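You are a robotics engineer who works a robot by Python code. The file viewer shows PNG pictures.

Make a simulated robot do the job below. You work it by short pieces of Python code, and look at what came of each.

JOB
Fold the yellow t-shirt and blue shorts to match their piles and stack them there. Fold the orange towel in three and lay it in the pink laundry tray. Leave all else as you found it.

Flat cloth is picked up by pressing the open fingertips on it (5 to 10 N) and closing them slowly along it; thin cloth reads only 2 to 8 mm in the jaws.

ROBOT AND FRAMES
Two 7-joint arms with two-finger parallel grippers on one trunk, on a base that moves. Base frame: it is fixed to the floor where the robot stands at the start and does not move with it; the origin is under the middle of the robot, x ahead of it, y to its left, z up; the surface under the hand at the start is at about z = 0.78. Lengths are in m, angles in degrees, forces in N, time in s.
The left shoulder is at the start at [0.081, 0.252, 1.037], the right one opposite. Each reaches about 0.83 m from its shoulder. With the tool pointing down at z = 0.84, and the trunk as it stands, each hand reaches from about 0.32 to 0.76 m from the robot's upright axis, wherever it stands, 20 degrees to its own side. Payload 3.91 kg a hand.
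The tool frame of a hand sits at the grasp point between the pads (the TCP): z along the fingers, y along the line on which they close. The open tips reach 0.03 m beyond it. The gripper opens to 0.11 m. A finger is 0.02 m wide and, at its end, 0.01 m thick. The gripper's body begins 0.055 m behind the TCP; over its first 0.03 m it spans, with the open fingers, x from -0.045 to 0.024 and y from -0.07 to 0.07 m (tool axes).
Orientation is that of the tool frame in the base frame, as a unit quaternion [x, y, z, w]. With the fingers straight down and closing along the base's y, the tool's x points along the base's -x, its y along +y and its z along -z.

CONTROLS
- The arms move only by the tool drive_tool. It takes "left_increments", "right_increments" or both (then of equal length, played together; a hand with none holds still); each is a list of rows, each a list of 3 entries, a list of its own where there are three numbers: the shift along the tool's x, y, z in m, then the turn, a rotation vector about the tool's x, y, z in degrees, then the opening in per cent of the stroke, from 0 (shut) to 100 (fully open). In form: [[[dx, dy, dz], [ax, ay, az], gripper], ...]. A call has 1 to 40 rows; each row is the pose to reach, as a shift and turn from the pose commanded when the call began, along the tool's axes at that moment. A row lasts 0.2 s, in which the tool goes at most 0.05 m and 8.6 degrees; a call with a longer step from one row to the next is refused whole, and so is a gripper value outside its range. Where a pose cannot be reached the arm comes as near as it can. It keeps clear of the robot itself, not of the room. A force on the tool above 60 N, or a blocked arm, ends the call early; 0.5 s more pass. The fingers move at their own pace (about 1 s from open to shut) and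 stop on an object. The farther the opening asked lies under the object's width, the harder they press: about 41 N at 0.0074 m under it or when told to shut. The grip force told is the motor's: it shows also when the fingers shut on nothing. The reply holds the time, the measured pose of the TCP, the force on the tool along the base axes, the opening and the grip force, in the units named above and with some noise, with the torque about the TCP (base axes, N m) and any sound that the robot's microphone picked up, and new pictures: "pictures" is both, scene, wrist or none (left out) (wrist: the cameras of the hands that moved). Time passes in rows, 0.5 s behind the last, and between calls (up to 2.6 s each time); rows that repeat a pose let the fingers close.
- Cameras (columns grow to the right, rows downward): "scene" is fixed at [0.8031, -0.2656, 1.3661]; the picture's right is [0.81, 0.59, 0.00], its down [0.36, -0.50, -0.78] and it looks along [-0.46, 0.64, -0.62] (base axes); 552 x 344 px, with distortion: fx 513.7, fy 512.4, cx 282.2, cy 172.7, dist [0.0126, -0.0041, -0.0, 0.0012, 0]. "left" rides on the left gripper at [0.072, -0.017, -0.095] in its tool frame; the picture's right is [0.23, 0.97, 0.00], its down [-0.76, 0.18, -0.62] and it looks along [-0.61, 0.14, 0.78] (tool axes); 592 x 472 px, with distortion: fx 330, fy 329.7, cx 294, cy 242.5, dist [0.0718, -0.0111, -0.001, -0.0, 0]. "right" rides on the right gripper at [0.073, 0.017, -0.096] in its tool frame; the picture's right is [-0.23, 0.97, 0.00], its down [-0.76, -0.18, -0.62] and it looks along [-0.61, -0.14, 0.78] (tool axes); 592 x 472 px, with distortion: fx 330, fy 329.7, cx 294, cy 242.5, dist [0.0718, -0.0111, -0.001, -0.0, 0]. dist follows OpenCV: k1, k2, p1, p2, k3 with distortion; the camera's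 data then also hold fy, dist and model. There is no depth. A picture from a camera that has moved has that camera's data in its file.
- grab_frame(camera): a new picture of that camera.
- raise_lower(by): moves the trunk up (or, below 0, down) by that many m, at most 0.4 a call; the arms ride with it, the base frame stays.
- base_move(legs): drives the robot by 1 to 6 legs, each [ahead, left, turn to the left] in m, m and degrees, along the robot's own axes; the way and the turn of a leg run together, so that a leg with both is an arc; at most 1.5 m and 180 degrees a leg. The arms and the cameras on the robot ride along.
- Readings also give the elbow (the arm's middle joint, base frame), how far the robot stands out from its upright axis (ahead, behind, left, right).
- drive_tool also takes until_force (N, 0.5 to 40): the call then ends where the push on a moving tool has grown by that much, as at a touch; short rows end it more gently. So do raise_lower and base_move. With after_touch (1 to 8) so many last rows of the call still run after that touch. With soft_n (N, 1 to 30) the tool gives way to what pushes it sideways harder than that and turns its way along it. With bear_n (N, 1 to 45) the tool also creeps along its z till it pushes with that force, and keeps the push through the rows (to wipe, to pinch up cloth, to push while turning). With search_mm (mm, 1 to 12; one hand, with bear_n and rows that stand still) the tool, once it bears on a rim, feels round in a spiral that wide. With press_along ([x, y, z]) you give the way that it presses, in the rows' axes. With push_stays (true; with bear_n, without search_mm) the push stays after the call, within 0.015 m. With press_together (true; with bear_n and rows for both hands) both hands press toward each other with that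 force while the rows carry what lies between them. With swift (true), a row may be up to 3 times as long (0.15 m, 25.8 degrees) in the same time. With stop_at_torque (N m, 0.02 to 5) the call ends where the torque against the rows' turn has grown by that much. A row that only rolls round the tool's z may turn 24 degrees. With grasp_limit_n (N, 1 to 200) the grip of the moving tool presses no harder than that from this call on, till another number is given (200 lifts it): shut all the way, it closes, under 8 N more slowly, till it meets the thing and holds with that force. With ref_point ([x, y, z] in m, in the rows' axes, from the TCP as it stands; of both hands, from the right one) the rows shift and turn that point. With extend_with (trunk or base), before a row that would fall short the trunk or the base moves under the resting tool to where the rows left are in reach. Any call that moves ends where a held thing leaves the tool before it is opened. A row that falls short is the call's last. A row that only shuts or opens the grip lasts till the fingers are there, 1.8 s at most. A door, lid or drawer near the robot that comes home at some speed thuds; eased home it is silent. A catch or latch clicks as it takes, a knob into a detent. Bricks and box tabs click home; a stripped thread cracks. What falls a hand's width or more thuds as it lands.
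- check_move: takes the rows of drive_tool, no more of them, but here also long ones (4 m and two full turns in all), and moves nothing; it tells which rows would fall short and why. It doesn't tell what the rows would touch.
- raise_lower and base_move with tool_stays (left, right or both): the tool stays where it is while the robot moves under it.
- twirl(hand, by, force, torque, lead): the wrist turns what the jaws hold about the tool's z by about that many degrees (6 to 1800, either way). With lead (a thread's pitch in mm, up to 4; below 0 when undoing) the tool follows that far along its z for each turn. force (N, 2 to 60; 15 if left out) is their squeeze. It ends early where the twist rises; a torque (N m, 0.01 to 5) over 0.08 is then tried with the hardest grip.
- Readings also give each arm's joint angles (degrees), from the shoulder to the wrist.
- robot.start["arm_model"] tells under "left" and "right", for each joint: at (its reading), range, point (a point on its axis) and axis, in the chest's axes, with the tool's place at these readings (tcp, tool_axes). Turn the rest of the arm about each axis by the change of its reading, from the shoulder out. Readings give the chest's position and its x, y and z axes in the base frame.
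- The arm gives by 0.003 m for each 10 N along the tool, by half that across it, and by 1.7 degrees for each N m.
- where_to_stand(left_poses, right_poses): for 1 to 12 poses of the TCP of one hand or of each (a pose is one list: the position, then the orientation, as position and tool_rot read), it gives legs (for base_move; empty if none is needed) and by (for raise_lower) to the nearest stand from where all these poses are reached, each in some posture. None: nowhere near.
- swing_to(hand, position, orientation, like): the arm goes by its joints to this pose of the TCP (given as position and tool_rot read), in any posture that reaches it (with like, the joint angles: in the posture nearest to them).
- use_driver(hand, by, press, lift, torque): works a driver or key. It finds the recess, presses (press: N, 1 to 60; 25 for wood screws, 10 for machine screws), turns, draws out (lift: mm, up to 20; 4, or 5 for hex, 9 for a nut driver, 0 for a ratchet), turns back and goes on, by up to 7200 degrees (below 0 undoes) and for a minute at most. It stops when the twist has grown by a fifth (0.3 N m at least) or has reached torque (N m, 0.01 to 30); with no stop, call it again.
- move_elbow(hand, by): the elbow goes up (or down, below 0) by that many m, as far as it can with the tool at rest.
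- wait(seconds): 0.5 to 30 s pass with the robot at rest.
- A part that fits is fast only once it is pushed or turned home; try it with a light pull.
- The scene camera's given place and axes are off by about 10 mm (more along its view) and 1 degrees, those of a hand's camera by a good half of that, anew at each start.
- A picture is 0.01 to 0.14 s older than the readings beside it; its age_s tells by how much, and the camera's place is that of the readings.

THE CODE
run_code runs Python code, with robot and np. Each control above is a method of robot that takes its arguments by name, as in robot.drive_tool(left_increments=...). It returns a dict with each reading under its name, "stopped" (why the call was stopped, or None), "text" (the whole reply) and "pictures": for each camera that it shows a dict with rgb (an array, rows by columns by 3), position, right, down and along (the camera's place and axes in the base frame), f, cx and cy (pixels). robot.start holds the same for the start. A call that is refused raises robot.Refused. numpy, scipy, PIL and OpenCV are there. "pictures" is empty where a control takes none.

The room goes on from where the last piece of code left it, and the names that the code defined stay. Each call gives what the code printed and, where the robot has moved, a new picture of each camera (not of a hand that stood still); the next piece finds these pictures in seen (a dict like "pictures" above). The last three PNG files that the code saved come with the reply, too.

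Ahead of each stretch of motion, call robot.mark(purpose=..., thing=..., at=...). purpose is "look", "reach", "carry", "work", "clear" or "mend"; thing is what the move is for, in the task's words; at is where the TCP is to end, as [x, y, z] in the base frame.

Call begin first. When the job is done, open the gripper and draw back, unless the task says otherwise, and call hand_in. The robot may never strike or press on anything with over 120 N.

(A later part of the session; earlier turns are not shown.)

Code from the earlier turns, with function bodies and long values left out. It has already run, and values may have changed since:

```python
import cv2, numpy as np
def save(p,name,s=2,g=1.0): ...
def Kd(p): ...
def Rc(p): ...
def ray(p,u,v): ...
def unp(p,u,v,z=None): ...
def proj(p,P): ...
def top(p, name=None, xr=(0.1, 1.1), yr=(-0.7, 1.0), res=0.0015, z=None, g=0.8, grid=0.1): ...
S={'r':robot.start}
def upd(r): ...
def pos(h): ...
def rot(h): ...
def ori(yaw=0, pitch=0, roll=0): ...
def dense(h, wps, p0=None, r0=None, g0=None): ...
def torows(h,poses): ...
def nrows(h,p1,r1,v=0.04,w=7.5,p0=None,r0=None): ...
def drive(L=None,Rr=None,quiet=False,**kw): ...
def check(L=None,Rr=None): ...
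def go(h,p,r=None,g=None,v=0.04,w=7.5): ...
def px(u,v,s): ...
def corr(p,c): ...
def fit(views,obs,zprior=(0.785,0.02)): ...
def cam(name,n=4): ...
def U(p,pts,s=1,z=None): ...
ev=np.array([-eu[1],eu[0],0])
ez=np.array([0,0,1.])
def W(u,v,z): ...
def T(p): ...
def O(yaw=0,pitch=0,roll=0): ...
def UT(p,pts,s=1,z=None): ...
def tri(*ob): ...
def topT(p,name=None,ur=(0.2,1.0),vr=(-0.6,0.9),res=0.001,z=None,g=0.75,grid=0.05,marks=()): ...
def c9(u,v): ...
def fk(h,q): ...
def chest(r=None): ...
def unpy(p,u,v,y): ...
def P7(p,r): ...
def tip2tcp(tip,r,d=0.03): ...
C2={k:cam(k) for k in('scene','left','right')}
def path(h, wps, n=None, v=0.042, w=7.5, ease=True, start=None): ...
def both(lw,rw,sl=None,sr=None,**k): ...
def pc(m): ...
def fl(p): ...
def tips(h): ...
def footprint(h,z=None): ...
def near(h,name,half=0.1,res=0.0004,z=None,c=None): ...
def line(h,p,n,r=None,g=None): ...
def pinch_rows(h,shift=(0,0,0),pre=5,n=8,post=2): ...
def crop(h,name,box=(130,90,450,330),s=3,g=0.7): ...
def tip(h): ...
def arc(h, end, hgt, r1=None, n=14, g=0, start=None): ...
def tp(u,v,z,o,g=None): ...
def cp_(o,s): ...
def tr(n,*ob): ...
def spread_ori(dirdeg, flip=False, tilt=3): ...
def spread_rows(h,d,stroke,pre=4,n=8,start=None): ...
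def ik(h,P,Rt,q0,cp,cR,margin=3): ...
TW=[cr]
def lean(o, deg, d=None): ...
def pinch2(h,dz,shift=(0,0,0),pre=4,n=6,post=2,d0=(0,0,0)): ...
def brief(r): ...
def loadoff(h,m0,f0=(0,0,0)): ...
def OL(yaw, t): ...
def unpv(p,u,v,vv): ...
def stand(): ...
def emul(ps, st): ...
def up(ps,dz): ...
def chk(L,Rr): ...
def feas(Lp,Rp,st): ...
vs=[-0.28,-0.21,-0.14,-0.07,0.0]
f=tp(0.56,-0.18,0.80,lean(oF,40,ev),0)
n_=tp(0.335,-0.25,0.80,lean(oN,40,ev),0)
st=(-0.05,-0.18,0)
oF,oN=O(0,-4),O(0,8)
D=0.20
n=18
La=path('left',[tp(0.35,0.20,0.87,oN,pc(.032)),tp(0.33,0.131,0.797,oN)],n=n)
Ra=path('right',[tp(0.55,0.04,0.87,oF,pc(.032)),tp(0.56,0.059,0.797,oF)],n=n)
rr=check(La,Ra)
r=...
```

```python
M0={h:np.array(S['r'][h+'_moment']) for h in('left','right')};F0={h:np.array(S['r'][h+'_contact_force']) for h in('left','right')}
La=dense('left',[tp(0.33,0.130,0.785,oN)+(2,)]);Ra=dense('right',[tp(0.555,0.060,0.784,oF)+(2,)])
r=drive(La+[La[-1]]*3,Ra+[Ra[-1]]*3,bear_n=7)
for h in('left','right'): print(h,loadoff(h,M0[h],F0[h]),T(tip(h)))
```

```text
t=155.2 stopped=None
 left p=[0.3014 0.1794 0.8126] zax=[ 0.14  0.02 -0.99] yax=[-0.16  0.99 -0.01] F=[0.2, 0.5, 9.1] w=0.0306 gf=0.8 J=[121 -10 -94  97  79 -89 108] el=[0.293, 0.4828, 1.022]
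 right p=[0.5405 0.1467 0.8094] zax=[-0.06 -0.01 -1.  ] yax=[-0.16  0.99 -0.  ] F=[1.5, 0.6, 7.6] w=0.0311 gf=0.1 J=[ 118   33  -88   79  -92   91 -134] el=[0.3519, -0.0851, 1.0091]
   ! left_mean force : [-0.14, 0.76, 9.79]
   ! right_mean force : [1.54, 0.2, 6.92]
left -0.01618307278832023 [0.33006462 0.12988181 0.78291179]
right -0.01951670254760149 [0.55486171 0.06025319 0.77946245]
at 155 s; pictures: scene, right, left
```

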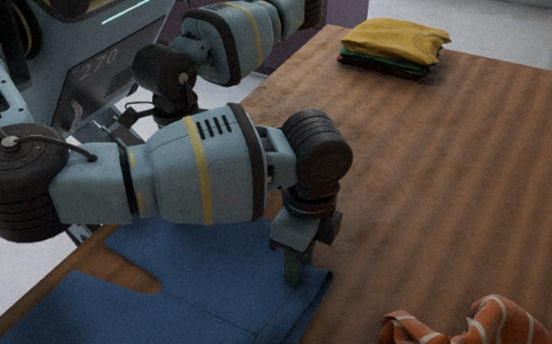

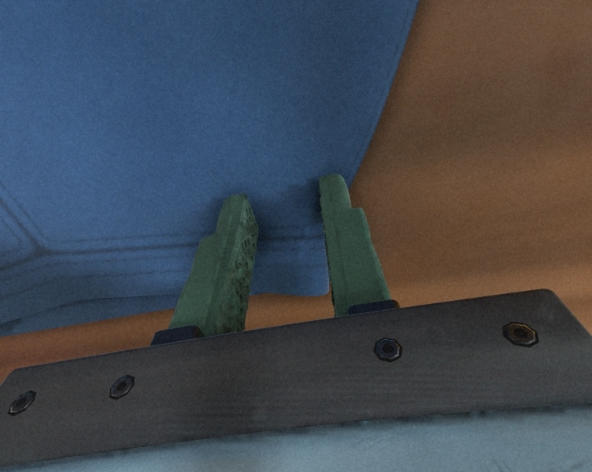

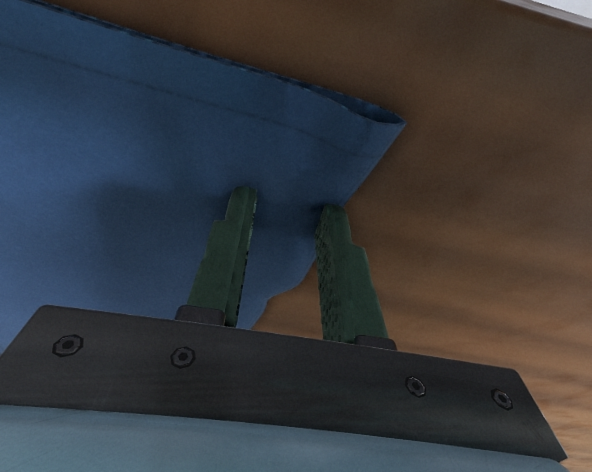

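```python
def close_rows(h,obase,dout,delta,wmin=0.004,step=0.005,pre=2,post=2,cap=9):
    # dout: direction (base frame) of the outer finger; it stays lower than the inner one by delta
    w0=S['r'][h+'_gripper_width'];o0=rot(h);sg=np.sign(o0.apply([0,1,0])@dout)
    inner=pos(h)+o0.apply([0,-sg*w0/2,0.03]);out=[]
    ws=[w0]*pre+list(np.arange(w0-step,wmin+0.001,-step))+[0]*(1+post)
    for w in ws:
        we=max(w,wmin);th=np.clip(np.degrees(np.arcsin(delta/(we+0.01))),-cap,cap);o=lean(obase,-th,dout)
        out.append((inner-o.apply([0,-sg*we/2,0.03]),o,pc(w)))
    return out
r=drive(close_rows('left',oN,ev,0.0007,cap=2),close_rows('right',oF,ev,0.0008,cap=2),bear_n=8)
crop('left','a.png',(130,30,450,330));crop('right','b.png',(130,30,450,330))
```

```text
t=157.4 stopped=None
 left p=[0.3036 0.1685 0.8127] zax=[ 0.14 -0.   -0.99] yax=[-0.16  0.99 -0.03] F=[0.0, 1.7, 6.4] w=0.0023 gf=41.4 J=[121 -12 -94  95  79 -88 108] el=[0.291, 0.4761, 1.0188]
 right p=[0.542  0.1359 0.8094] zax=[-0.07 -0.04 -1.  ] yax=[-0.16  0.99 -0.03] F=[-1.1, 2.9, 9.5] w=0.0076 gf=8.0 J=[ 118   34  -88   79  -92   92 -135] el=[0.3508, -0.088, 1.0109]
   ! left_mean force : [-0.04, 2.36, 8.57]
   ! right_mean force : [-1.4, 2.5, 8.08]
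at 157 s; pictures: scene, right, left, a.png, b.png
```

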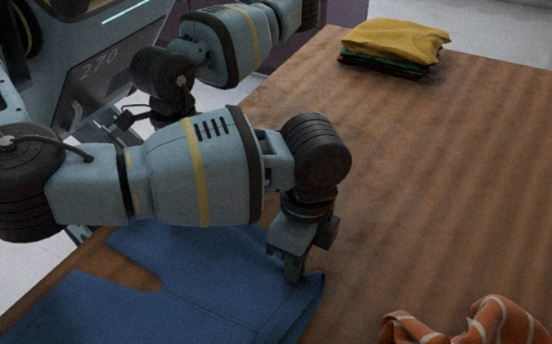

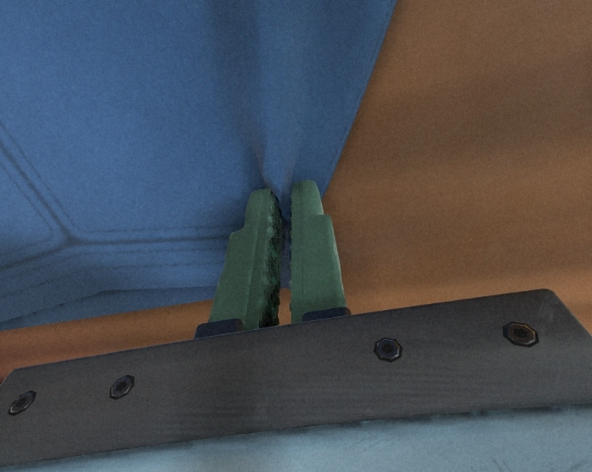

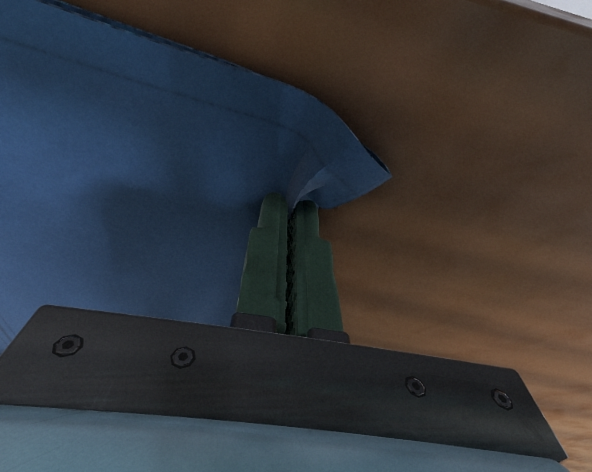

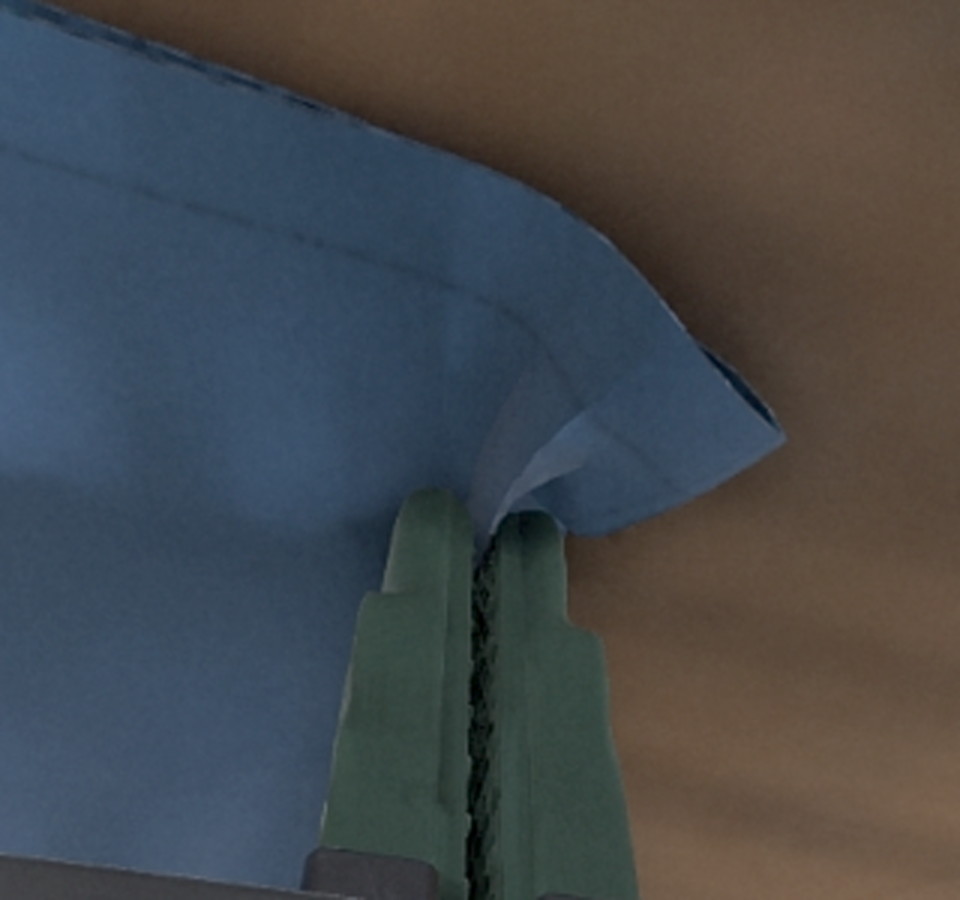

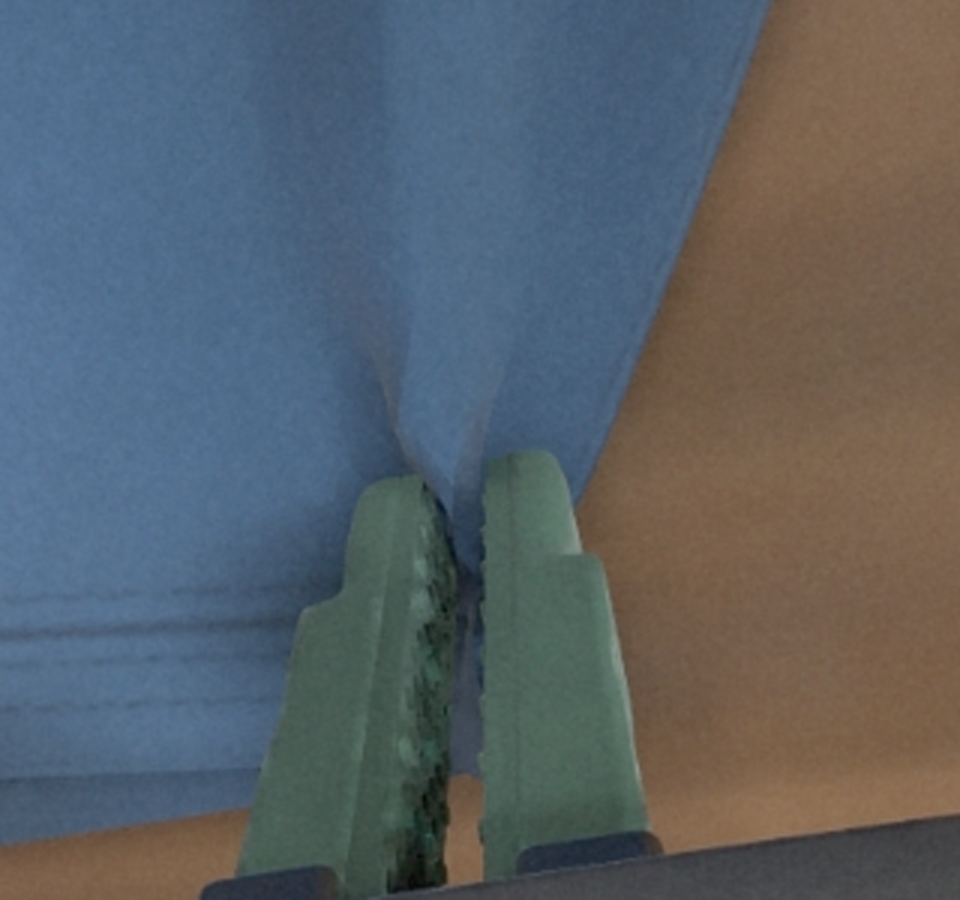

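```python
tl,tr_=T(tip('left')),T(tip('right'));print(tl,tr_)
La,Ra=both([tp(tl[0],tl[1]+0.02,0.795,oN,0),tp(tl[0]+0.008,tl[1]+D,0.795,oN)],[tp(tr_[0],tr_[1]+0.02,0.792,oF,0),tp(tr_[0]+0.008,tr_[1]+D,0.792,oF)],v=0.025)
rr=check(La,Ra)
if 'every row' in rr['text']:
    robot.mark(purpose='work',thing='blue shorts, draw them clear of the wall for folding',at=fl(Ra[-1][0]))
    r=drive(La,Ra)
    topT(cam('scene'),'b.png',ur=(0.22,0.68),vr=(-0.15,0.42),res=0.0006,grid=0.02,z=0.779);
```

```text
[0.33036778 0.11819271 0.78299712] [0.55436083 0.04864881 0.77949312]
every row is in reach
t=159.7 stopped=None
 left p=[0.2802 0.3659 0.8216] zax=[ 0.14  0.02 -0.99] yax=[-0.15  0.99 -0.  ] F=[1.2, 0.0, -0.2] w=0.0023 gf=40.9 J=[123  22 -95 128  79 -88 106] el=[0.2609, 0.6698, 1.0311]
 right p=[0.5186 0.3319 0.8172] zax=[-0.07 -0.01 -1.  ] yax=[-0.15  0.99 -0.  ] F=[-1.3, 0.5, 0.9] w=0.0039 gf=40.5 J=[ 119    6  -87   60  -92   92 -125] el=[0.368, 0.0729, 1.011]
at 160 s; pictures: scene, right, left, b.png
```

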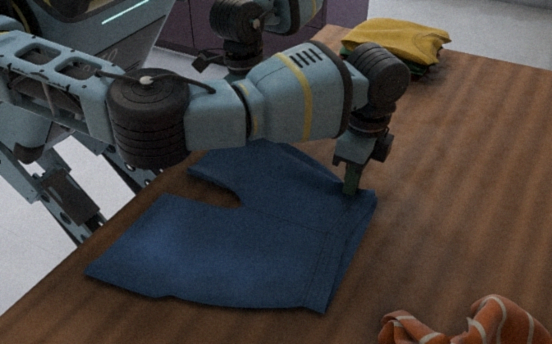

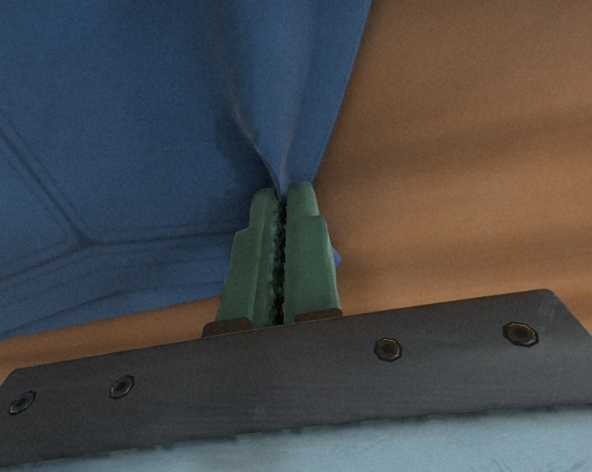

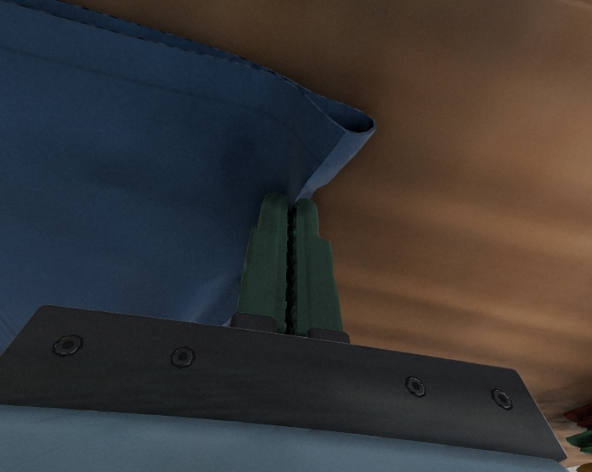

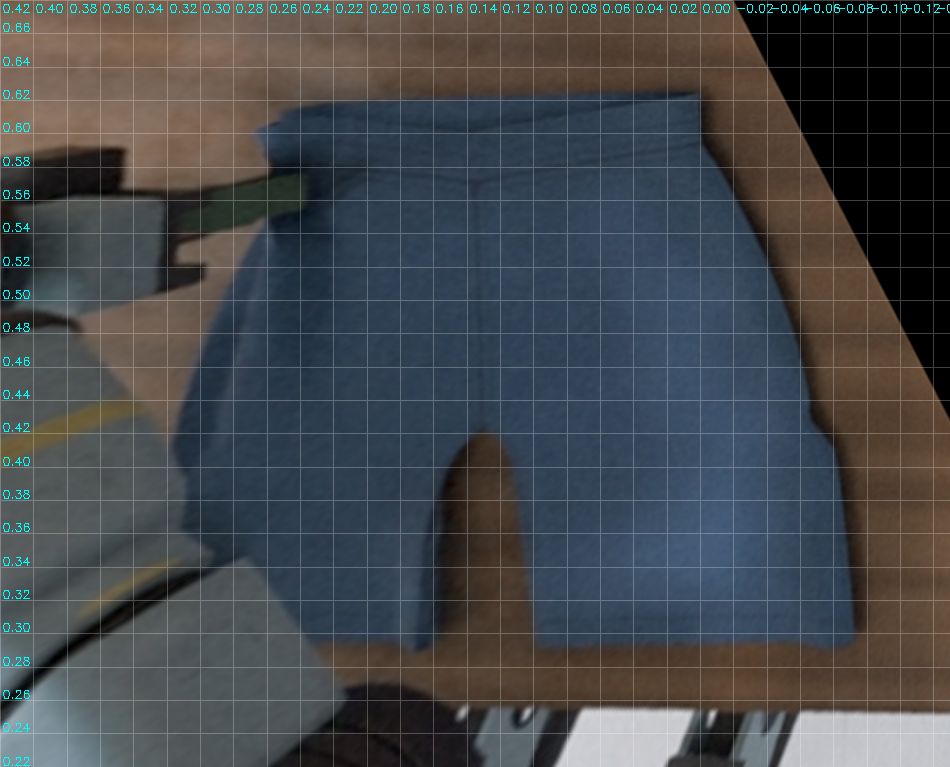

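```python
La,Ra=both([tp(0.341,0.25,0.875,oN,0),tp(0.342,0.14,0.928,lean(oN,2,ev))],[tp(0.562,0.205,0.84,lean(oF,8,ev),0),tp(0.563,0.13,0.875,lean(oF,25,ev))],v=0.03)
rr=check(La,Ra)
if 'every row' in rr['text']:
    robot.mark(purpose='work',thing='blue shorts, fold lengthwise',at=fl(tip2tcp(W(0.566,0.02,0.80),lean(oF,45,ev))))
    r=drive(La,Ra,quiet=True)
    r=upd(robot.base_move(legs=[[0.0,-0.265,0.0]],tool_stays='both'));brief(r);print(stand(),r['stands out'],T(r['right_elbow']),T(tip('left')),T(tip('right')))
```

```text
every row is in reach
t=167.5 stopped=None
 left p=[0.3126 0.1928 0.9565] zax=[ 0.13  0.05 -0.99] yax=[-0.16  0.99  0.03] F=[0.3, -0.4, -0.1] w=0.0023 gf=40.9 J=[ 132   37  -77  132  100 -102   96] el=[0.2479, 0.4838, 1.087]
 right p=[0.5402 0.2075 0.902 ] zax=[-0.13  0.4  -0.91] yax=[-0.15  0.9   0.42] F=[1.4, -0.6, -1.3] w=0.0037 gf=40.8 J=[ 121   -6  -76   48  -83   82 -129] el=[0.3928, -0.1211, 1.0331]
(np.float64(-0.03570064147220075), np.float64(0.009198054059059456), -0.09999999999999964) [0.67, 0.32, 0.5, 0.31] [ 0.36901977 -0.18105652  1.0331    ] [0.34301364 0.14252647 0.9267986 ] [0.56400007 0.13302547 0.87484205]
at 168 s; pictures: scene, right, left
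```

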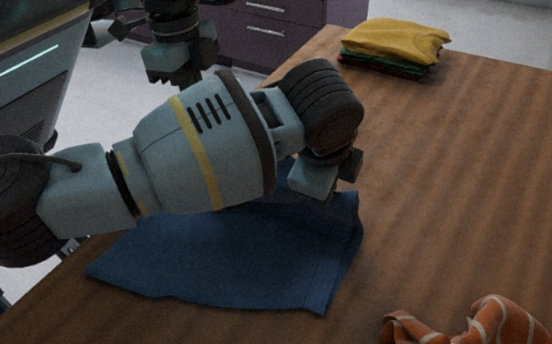

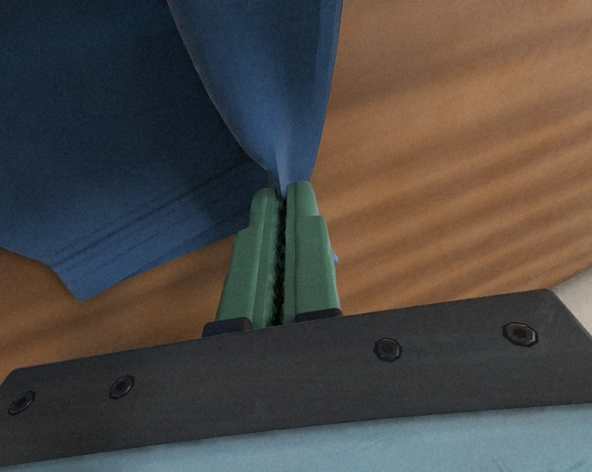

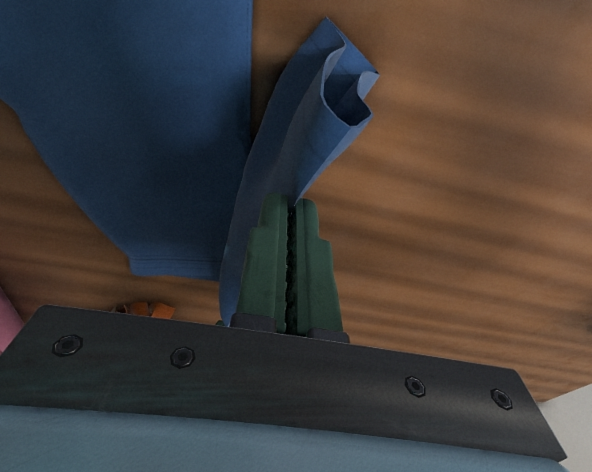

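```python
La,Ra=both([tp(0.343,0.04,0.895,lean(oN,15,ev),0),tp(0.343,-0.036,0.808,lean(oN,28,ev))],[tp(0.565,0.07,0.852,lean(oF,38,ev),0),tp(0.566,0.028,0.804,lean(oF,45,ev))],v=0.025)
rr=check(La,Ra)
if 'every row' in rr['text']:
    r=drive(La,Ra);print(r['stands out'],T(r['right_elbow']))
    topT(cam('left'),'a.png',ur=(0.24,0.56),vr=(-0.16,0.2),res=0.0005,grid=0.02,z=0.783);
    topT(cam('right'),'b.png',ur=(0.42,0.68),vr=(-0.16,0.2),res=0.0005,grid=0.02,z=0.783);
```

```text
every row is in reach
t=171.0 stopped=None
 left p=[0.3425 0.0043 0.8342] zax=[ 0.06  0.48 -0.87] yax=[-0.13  0.87  0.47] F=[0.4, 0.7, 0.4] w=0.0023 gf=41.5 J=[ 130  -12 -102   93   95 -105  102] el=[0.3289, 0.214, 1.0699]
 right p=[0.5602 0.0961 0.8252] zax=[-0.18  0.68 -0.71] yax=[-0.11  0.7   0.7 ] F=[1.2, -1.6, -2.2] w=0.0037 gf=40.8 J=[ 103   19  -68   70  -78   69 -141] el=[0.395, -0.2671, 0.9349]
[0.68, 0.32, 0.32, 0.42] [ 0.34835325 -0.32560317  0.9349    ]
at 171 s; pictures: scene, right, left, a.png, b.png
```

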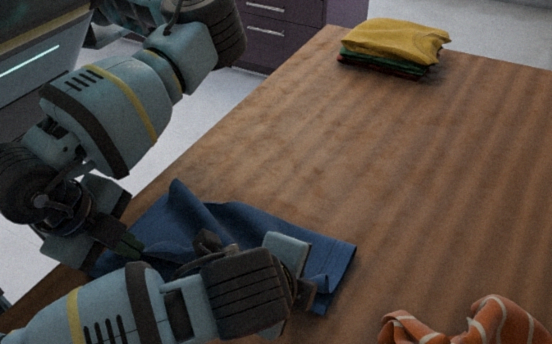

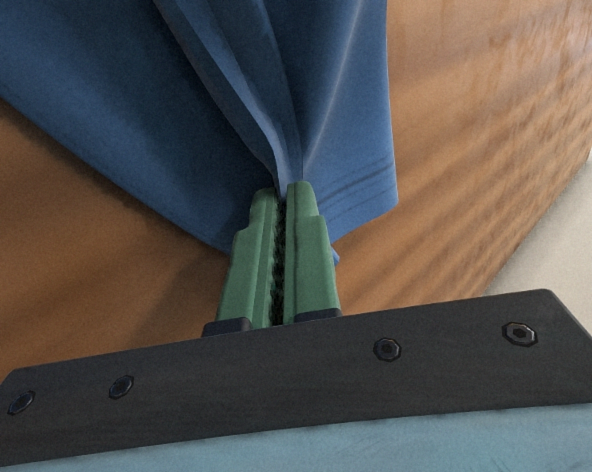

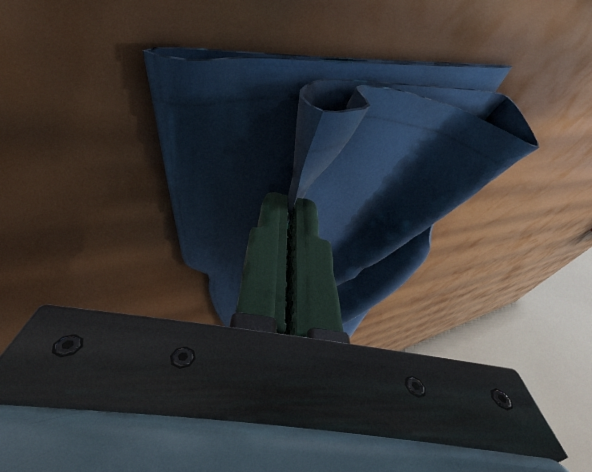

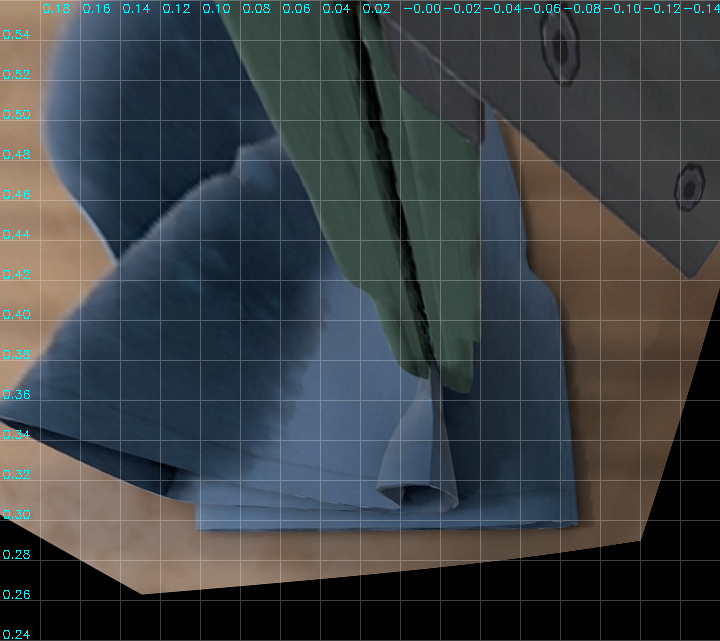

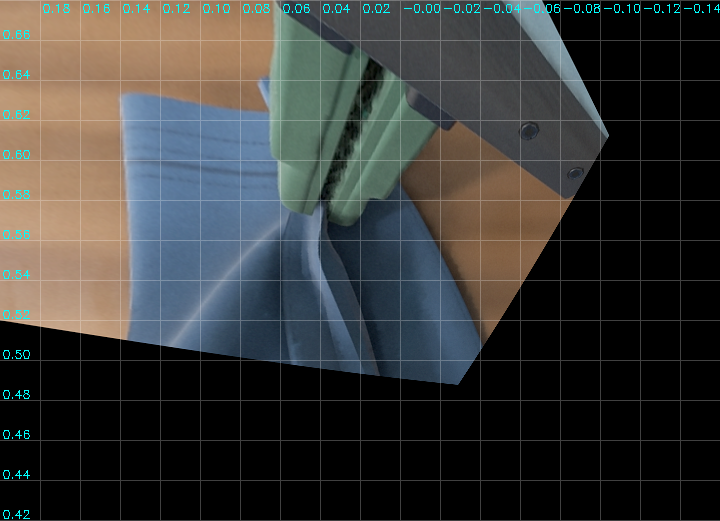

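```python
oa,ob=lean(oN,28,ev),lean(oF,45,ev)
La=dense('left',[tp(0.341,-0.044,0.799,oa,0)+(2,),tp(0.341,-0.045,0.803,oa,pc(.02))+(3,),tp(0.341,-0.075,0.815,lean(oN,18,ev),pc(.02))+(2,),tp(0.341,-0.07,0.87,lean(oN,10,ev))+(2,)])
Ra=dense('right',[tp(0.566,0.022,0.798,ob,0)+(2,),tp(0.566,0.021,0.804,ob,pc(.02))+(3,),tp(0.566,-0.02,0.818,lean(oF,38,ev),pc(.02))+(2,),tp(0.566,-0.03,0.87,lean(oF,25,ev))+(2,)])
La+=path('left',[tp(0.36,0.16,0.98,O(-20),pc(.03))],start=La[-1]);Ra+=path('right',[tp(0.50,-0.06,0.98,O(0),pc(.02))],start=Ra[-1],n=len(La)-len(Ra))
rr=check(La,Ra)
if 'every row' in rr['text']:
    robot.mark(purpose='clear',thing='blue shorts',at=fl(La[-1][0]))
    r=drive(La,Ra);print(r['stands out'],T(r['right_elbow']))
    cs=cam('scene',6);save(cs['rgb'][150:344,60:400],'a.png',4,0.55);cl=cam('left');cr=cam('right')
    topT(cl,'b.png',ur=(0.24,0.68),vr=(-0.16,0.24),res=0.0005,grid=0.02,z=0.785,g=0.6);
```

```text
every row is in reach
t=175.4 stopped=None
 left p=[0.3287 0.2149 1.0102] zax=[ 0. -0. -1.] yax=[ 0.19  0.98 -0.  ] F=[-0.2, -0.2, 0.2] w=0.0306 gf=0.0 J=[ 142   41  -80  121  113 -101   64] el=[0.224, 0.4969, 1.1282]
 right p=[0.5027 0.0188 1.0102] zax=[-0.  0. -1.] yax=[-0.15  0.99  0.  ] F=[0.0, 0.0, -0.1] w=0.0205 gf=0.2 J=[ 140   19  -85   83  -76  101 -114] el=[0.3979, -0.2639, 1.1309]
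[0.59, 0.32, 0.52, 0.4] [ 0.35171814 -0.32289623  1.1309    ]
at 175 s; pictures: scene, right, left, a.png, b.png
```

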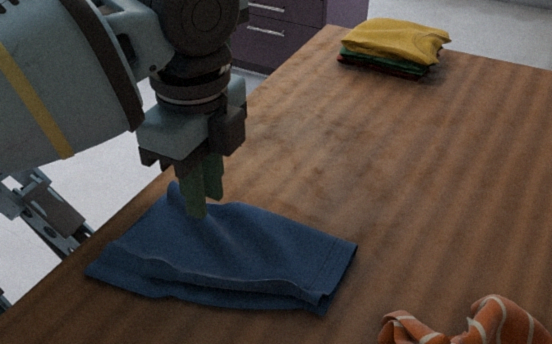

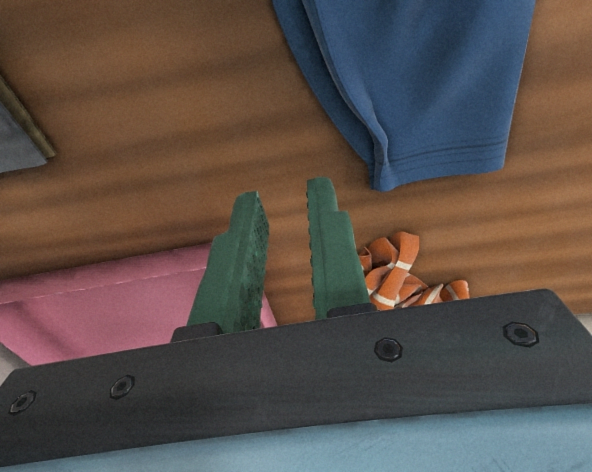

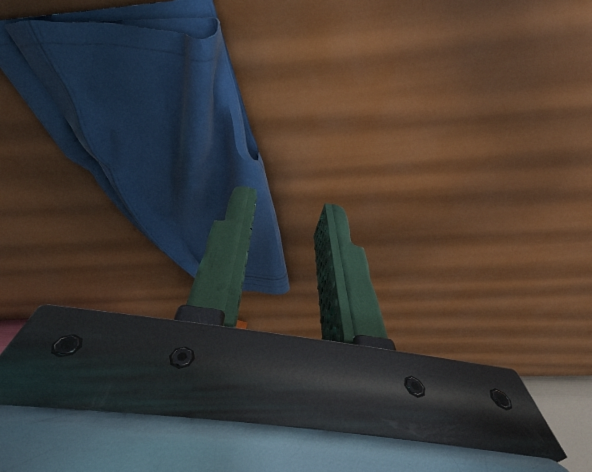

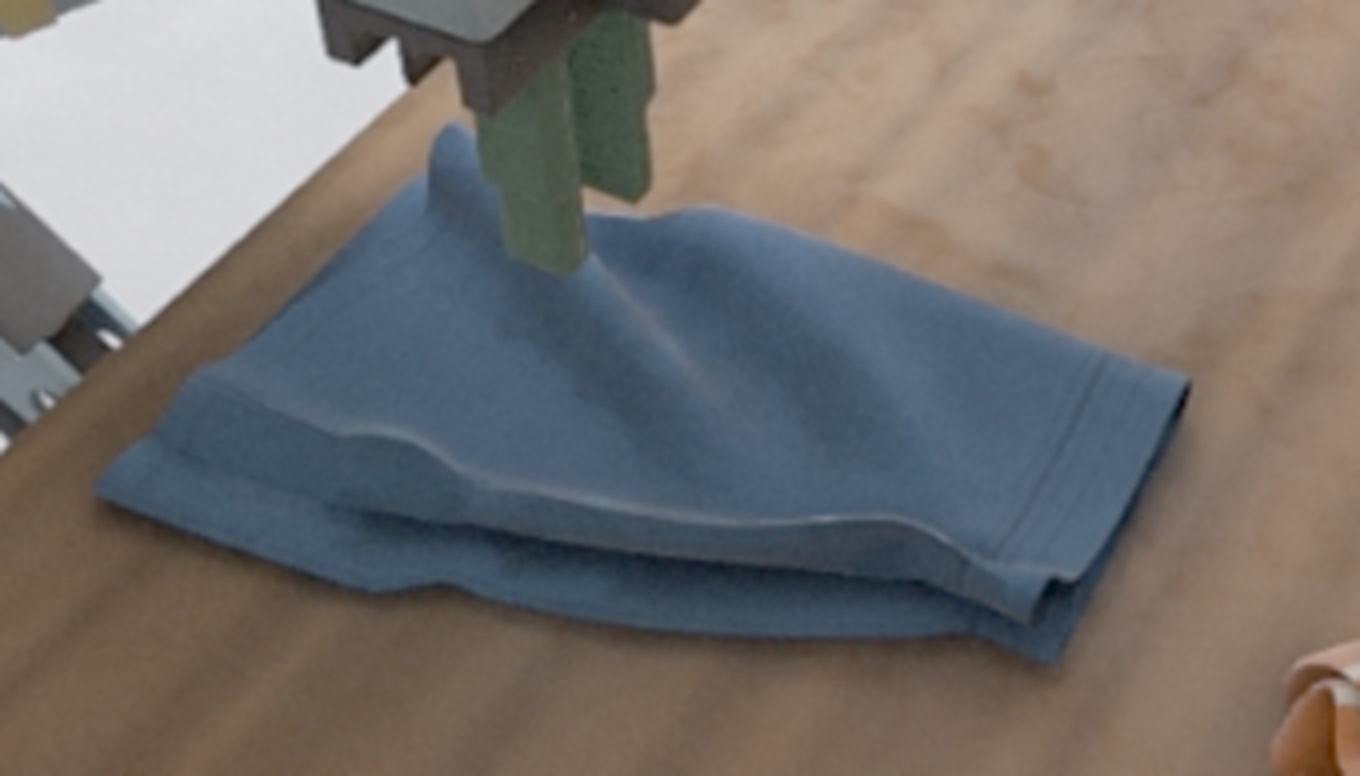

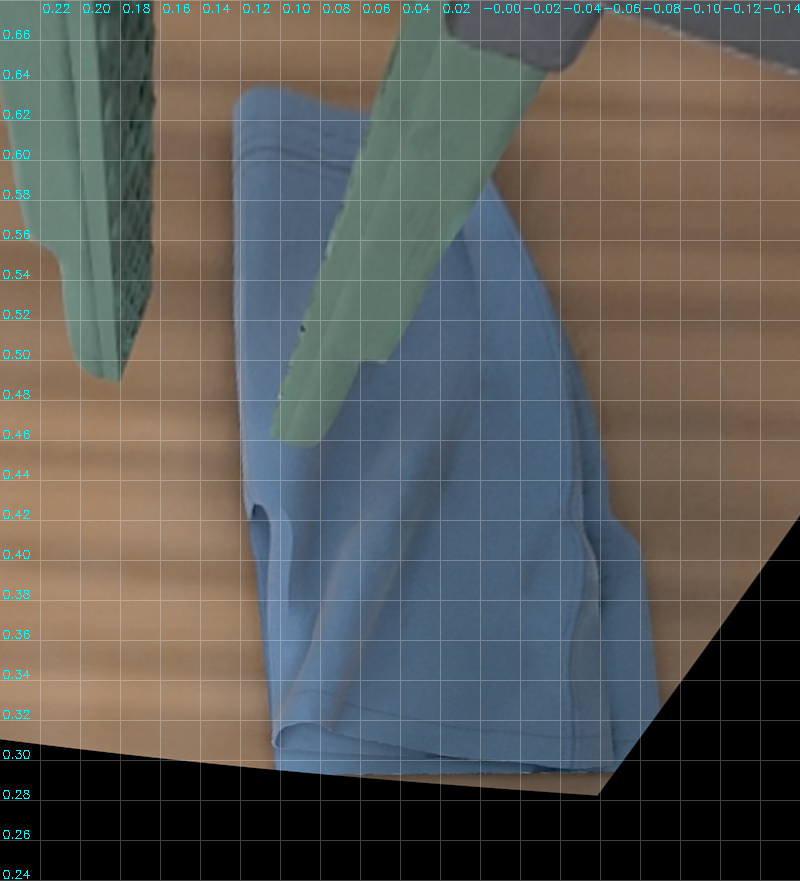

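```python
oR,dR=spread_ori(-90,True,tilt=2)
Ra=path('right',[tp(0.425,0.05,0.86,oR,0),tp(0.42,0.045,0.797,oR,0)],n=10)
La=path('left',[tp(0.40,0.33,0.96,O(-45),pc(.05))],n=10)
Rs=(tip2tcp(W(0.42,0.045,0.785),oR),oR)
Rb=dense('right',[(Rs[0],oR,0,1)],*Ra[-1])+spread_rows('right',dR,.108,3,8,Rs)
rr=check(La+[La[-1]]*len(Rb),Ra+Rb)
if 'every row' in rr['text']:
    robot.mark(purpose='work',thing='blue shorts, smooth the upper half',at=fl(Rb[-1][0]))
    r=drive(La,Ra,quiet=True);print(r['stands out'],T(r['right_elbow']))
    r=drive(None,Rb,bear_n=3);print(r['stands out'],T(r['right_elbow']))
    r=drive(None,path('right',[(pos('right')+ez*0.04,None,None),tp(0.36,-0.03,0.97,O(0),pc(.05))]),quiet=True);print(r['stands out'],T(r['right_elbow']))
    cs=cam('scene',6);save(cs['rgb'][150:344,60:400],'a.png',4,0.55);cl=cam('left');cr=cam('right')
    topT(cr,'b.png',ur=(0.24,0.68),vr=(-0.16,0.24),res=0.0005,grid=0.02,z=0.785,g=0.6);
```

```text
every row is in reach
[0.51, 0.32, 0.61, 0.32] [ 0.37412757 -0.25172561  1.0511    ]
t=180.9 stopped=None
 left p=[0.344  0.3886 0.9905] zax=[-0. -0. -1.] yax=[ 0.59  0.81 -0.  ] F=[0.0, 0.3, -0.1] w=0.0506 gf=0.0 J=[ 135   64  -77  116  105 -108    9] el=[0.12, 0.5739, 1.078]
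 right p=[0.4151 0.0586 0.8143] zax=[ 0.   -0.04 -1.  ] yax=[-0.16  0.99 -0.04] F=[-0.5, 0.4, 0.6] w=0.1086 gf=0.3 J=[125  15 -98 102 -90  84 -94] el=[0.412, -0.2399, 1.045]
[0.51, 0.32, 0.61, 0.37] [ 0.36939897 -0.30139743  1.045     ]
[0.5, 0.32, 0.61, 0.4] [ 0.34492794 -0.33508406  1.143     ]
at 182 s; pictures: scene, right, left, a.png, b.png
```

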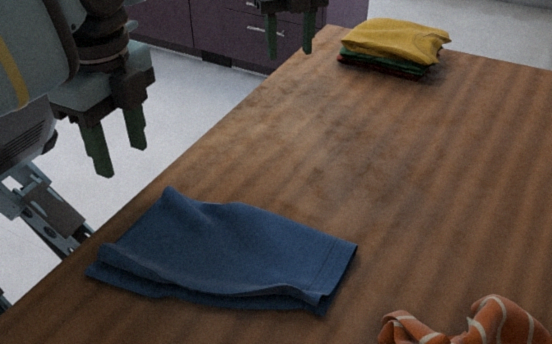

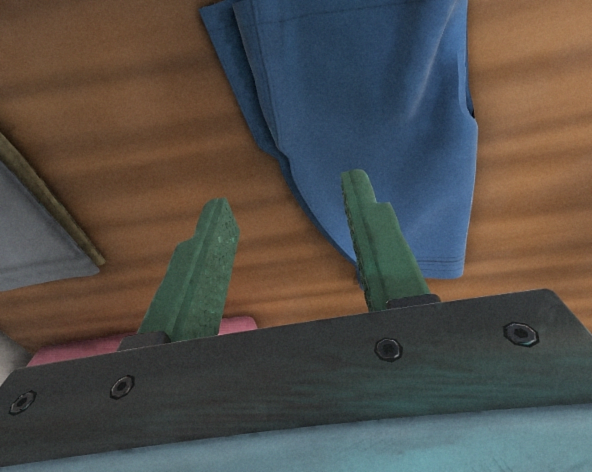

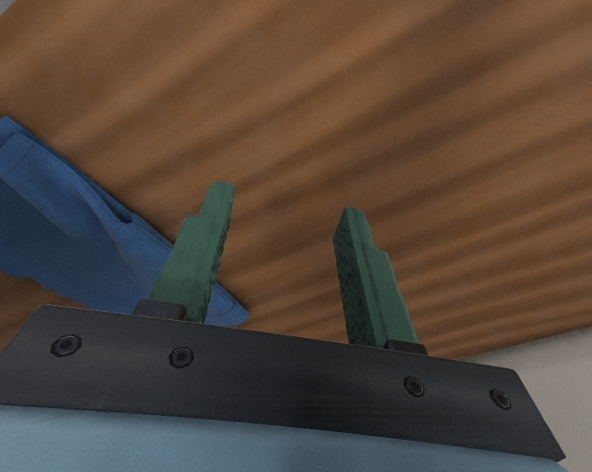

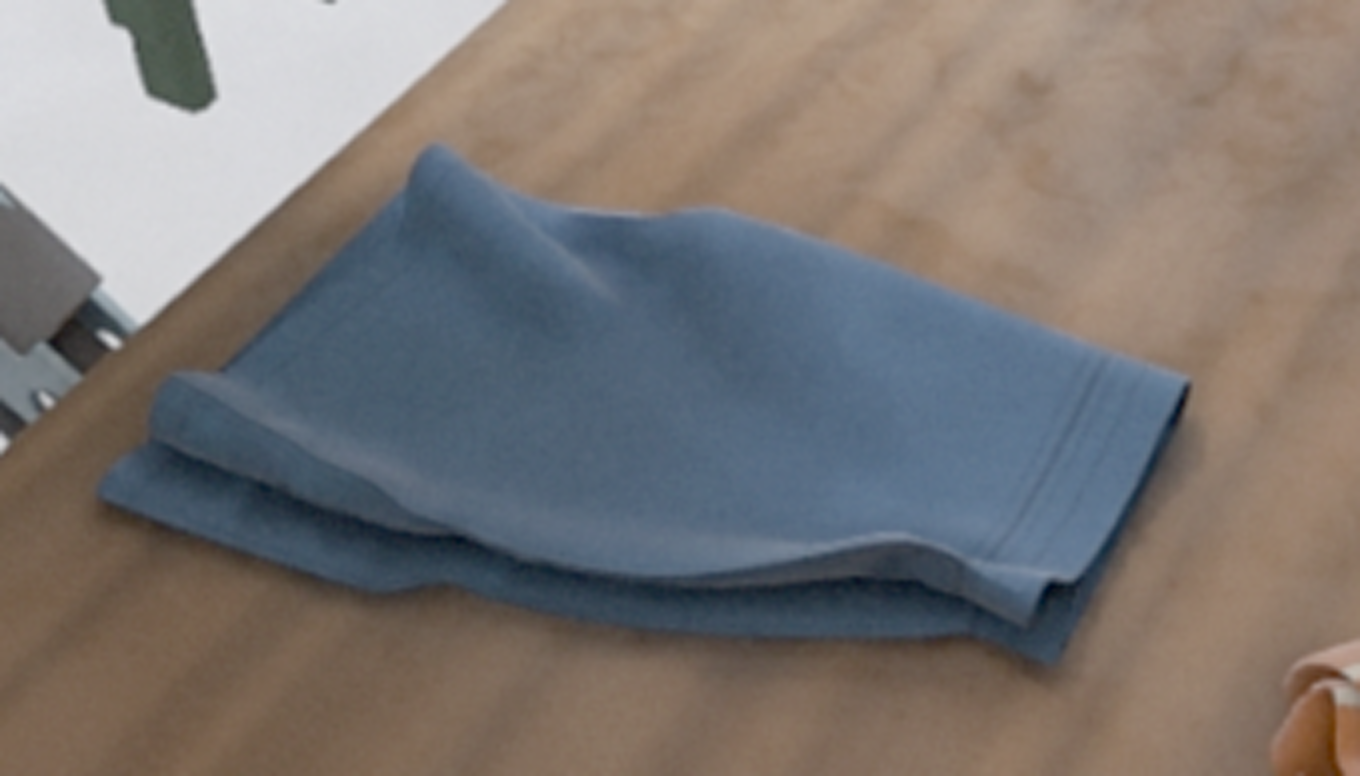

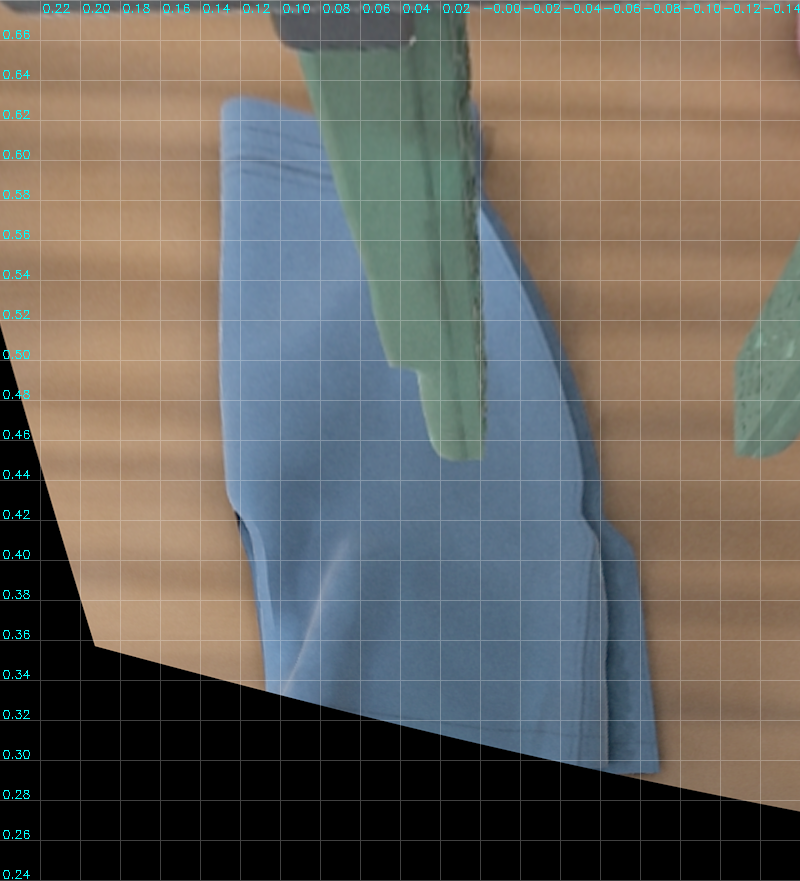

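```python
def base_to(u,v,h,**kw):
    u0,v0,h0=stand();th=np.radians(h-h0);a=np.radians(h0)+th/2
    d=np.array([u-u0,v-v0]);k=1 if abs(th)<1e-6 else (th/2)/np.sin(th/2)
    leg=[float(k*(d[0]*np.cos(a)+d[1]*np.sin(a))),float(k*(-d[0]*np.sin(a)+d[1]*np.cos(a))),float(h-h0)]
    r=upd(robot.base_move(legs=[leg],**kw));print('leg',np.round(leg,3),'->',np.round(stand(),3),r['stopped']);return r
def RB(x,y,z):
    u0,v0,h0=stand();a=np.radians(h0)
    return W(u0+x*np.cos(a)-y*np.sin(a),v0+x*np.sin(a)+y*np.cos(a),z)
def toRB(p):
    u0,v0,h0=stand();a=np.radians(h0);t=T(p);d=t[:2]-[u0,v0]
    return np.array([d[0]*np.cos(a)+d[1]*np.sin(a),-d[0]*np.sin(a)+d[1]*np.cos(a),t[2]])
robot.mark(purpose='reach',thing='blue shorts, at the cross fold',at=fl(W(0.425,0.033,0.812)))
r=base_to(-0.02,0.24,-45);brief(r)
oY=O(-90)
La=path('left',[tp(0.44,0.06,0.88,oY,pc(.05)),tp(0.425,0.033,0.803,oY)],n=14)
Ra=path('right',[(RB(0.30,-0.36,1.02),O(-45-90),pc(.05))],n=14)
rr=check(La,Ra)
```

```text
leg [ -0.076   0.225 -44.9  ] -> [-2.40e-02  2.39e-01 -4.45e+01] None
t=185.1 stopped=None
 left p=[0.4823 0.2365 0.9906] zax=[-0.  0. -1.] yax=[ 0.99  0.16 -0.  ] F=[0.1, 0.2, 0.3] w=0.0506 gf=0.0 J=[ 135   64  -77  116  105 -108    9] el=[0.453, 0.5261, 1.0771]
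 right p=[ 0.2409 -0.0327  0.9992] zax=[-0.  0. -1.] yax=[ 0.58  0.81 -0.  ] F=[0.1, -0.1, 0.1] w=0.0497 gf=0.1 J=[142  21 -82 111 -69  97 -88] el=[0.0518, -0.271, 1.142]
every row is in reach
at 185 s; pictures: scene, right, left
```

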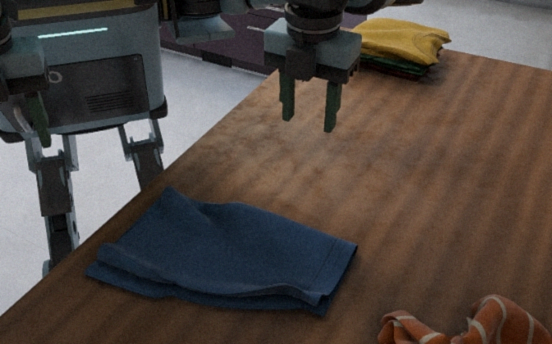

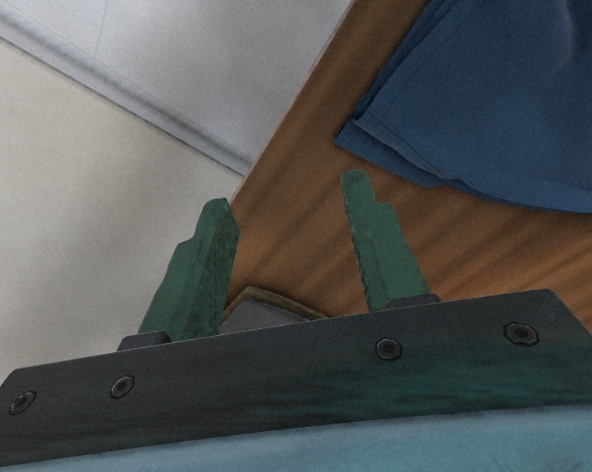

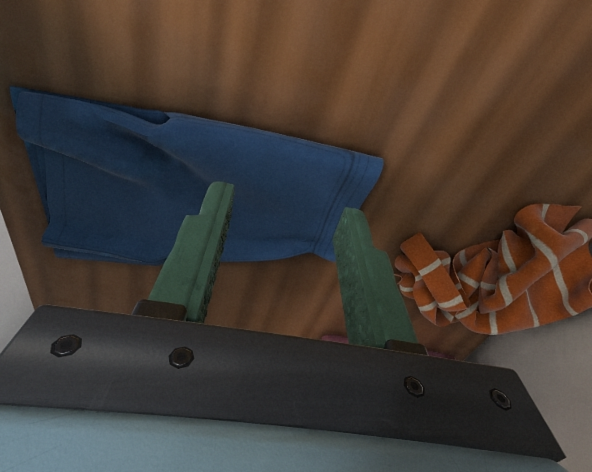

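```python
cl=cam('left');cr=cam('right');TW.append(cl)
UT(cr,dict(f1=(2,22),f2=(250,162)),z=0.0);UT(cr,dict(top1=(2,40),top2=(243,176)),z=0.08)
topT(cl,'a.png',ur=(0.24,0.68),vr=(-0.16,0.24),res=0.0005,grid=0.02,z=0.786,g=0.6);
r=drive(La,Ra);print(r['stands out'],T(r['right_elbow']),T(pos('right')))
near('left','b.png',0.12,0.0004,z=0.786);
```

```text
f1 [-0.405 -0.533  0.   ]
f2 [ 0.328 -0.518  0.   ]
top1 [-0.359 -0.539  0.08 ]
top2 [ 0.322 -0.538  0.08 ]
t=188.3 stopped=None
 left p=[0.4151 0.0998 0.8322] zax=[-0. -0. -1.] yax=[ 0.99  0.16 -0.  ] F=[-0.1, 0.0, 0.3] w=0.0506 gf=0.1 J=[119  43 -88 116  87 -90  28] el=[0.4839, 0.4009, 1.0209]
 right p=[-0.0257 -0.2343  1.0201] zax=[ 0.    0.01 -1.  ] yax=[ 0.81 -0.58 -0.  ] F=[0.1, 0.3, -0.2] w=0.0497 gf=0.0 J=[151  84 -80 136 -59 113 -32] el=[-0.2901, -0.318, 1.074]
[0.52, 0.32, 0.52, 0.65] [-0.33627455 -0.26870325  1.074     ] [-0.06203619 -0.22739501  1.0201    ]
at 188 s; pictures: scene, right, left, a.png, b.png
```

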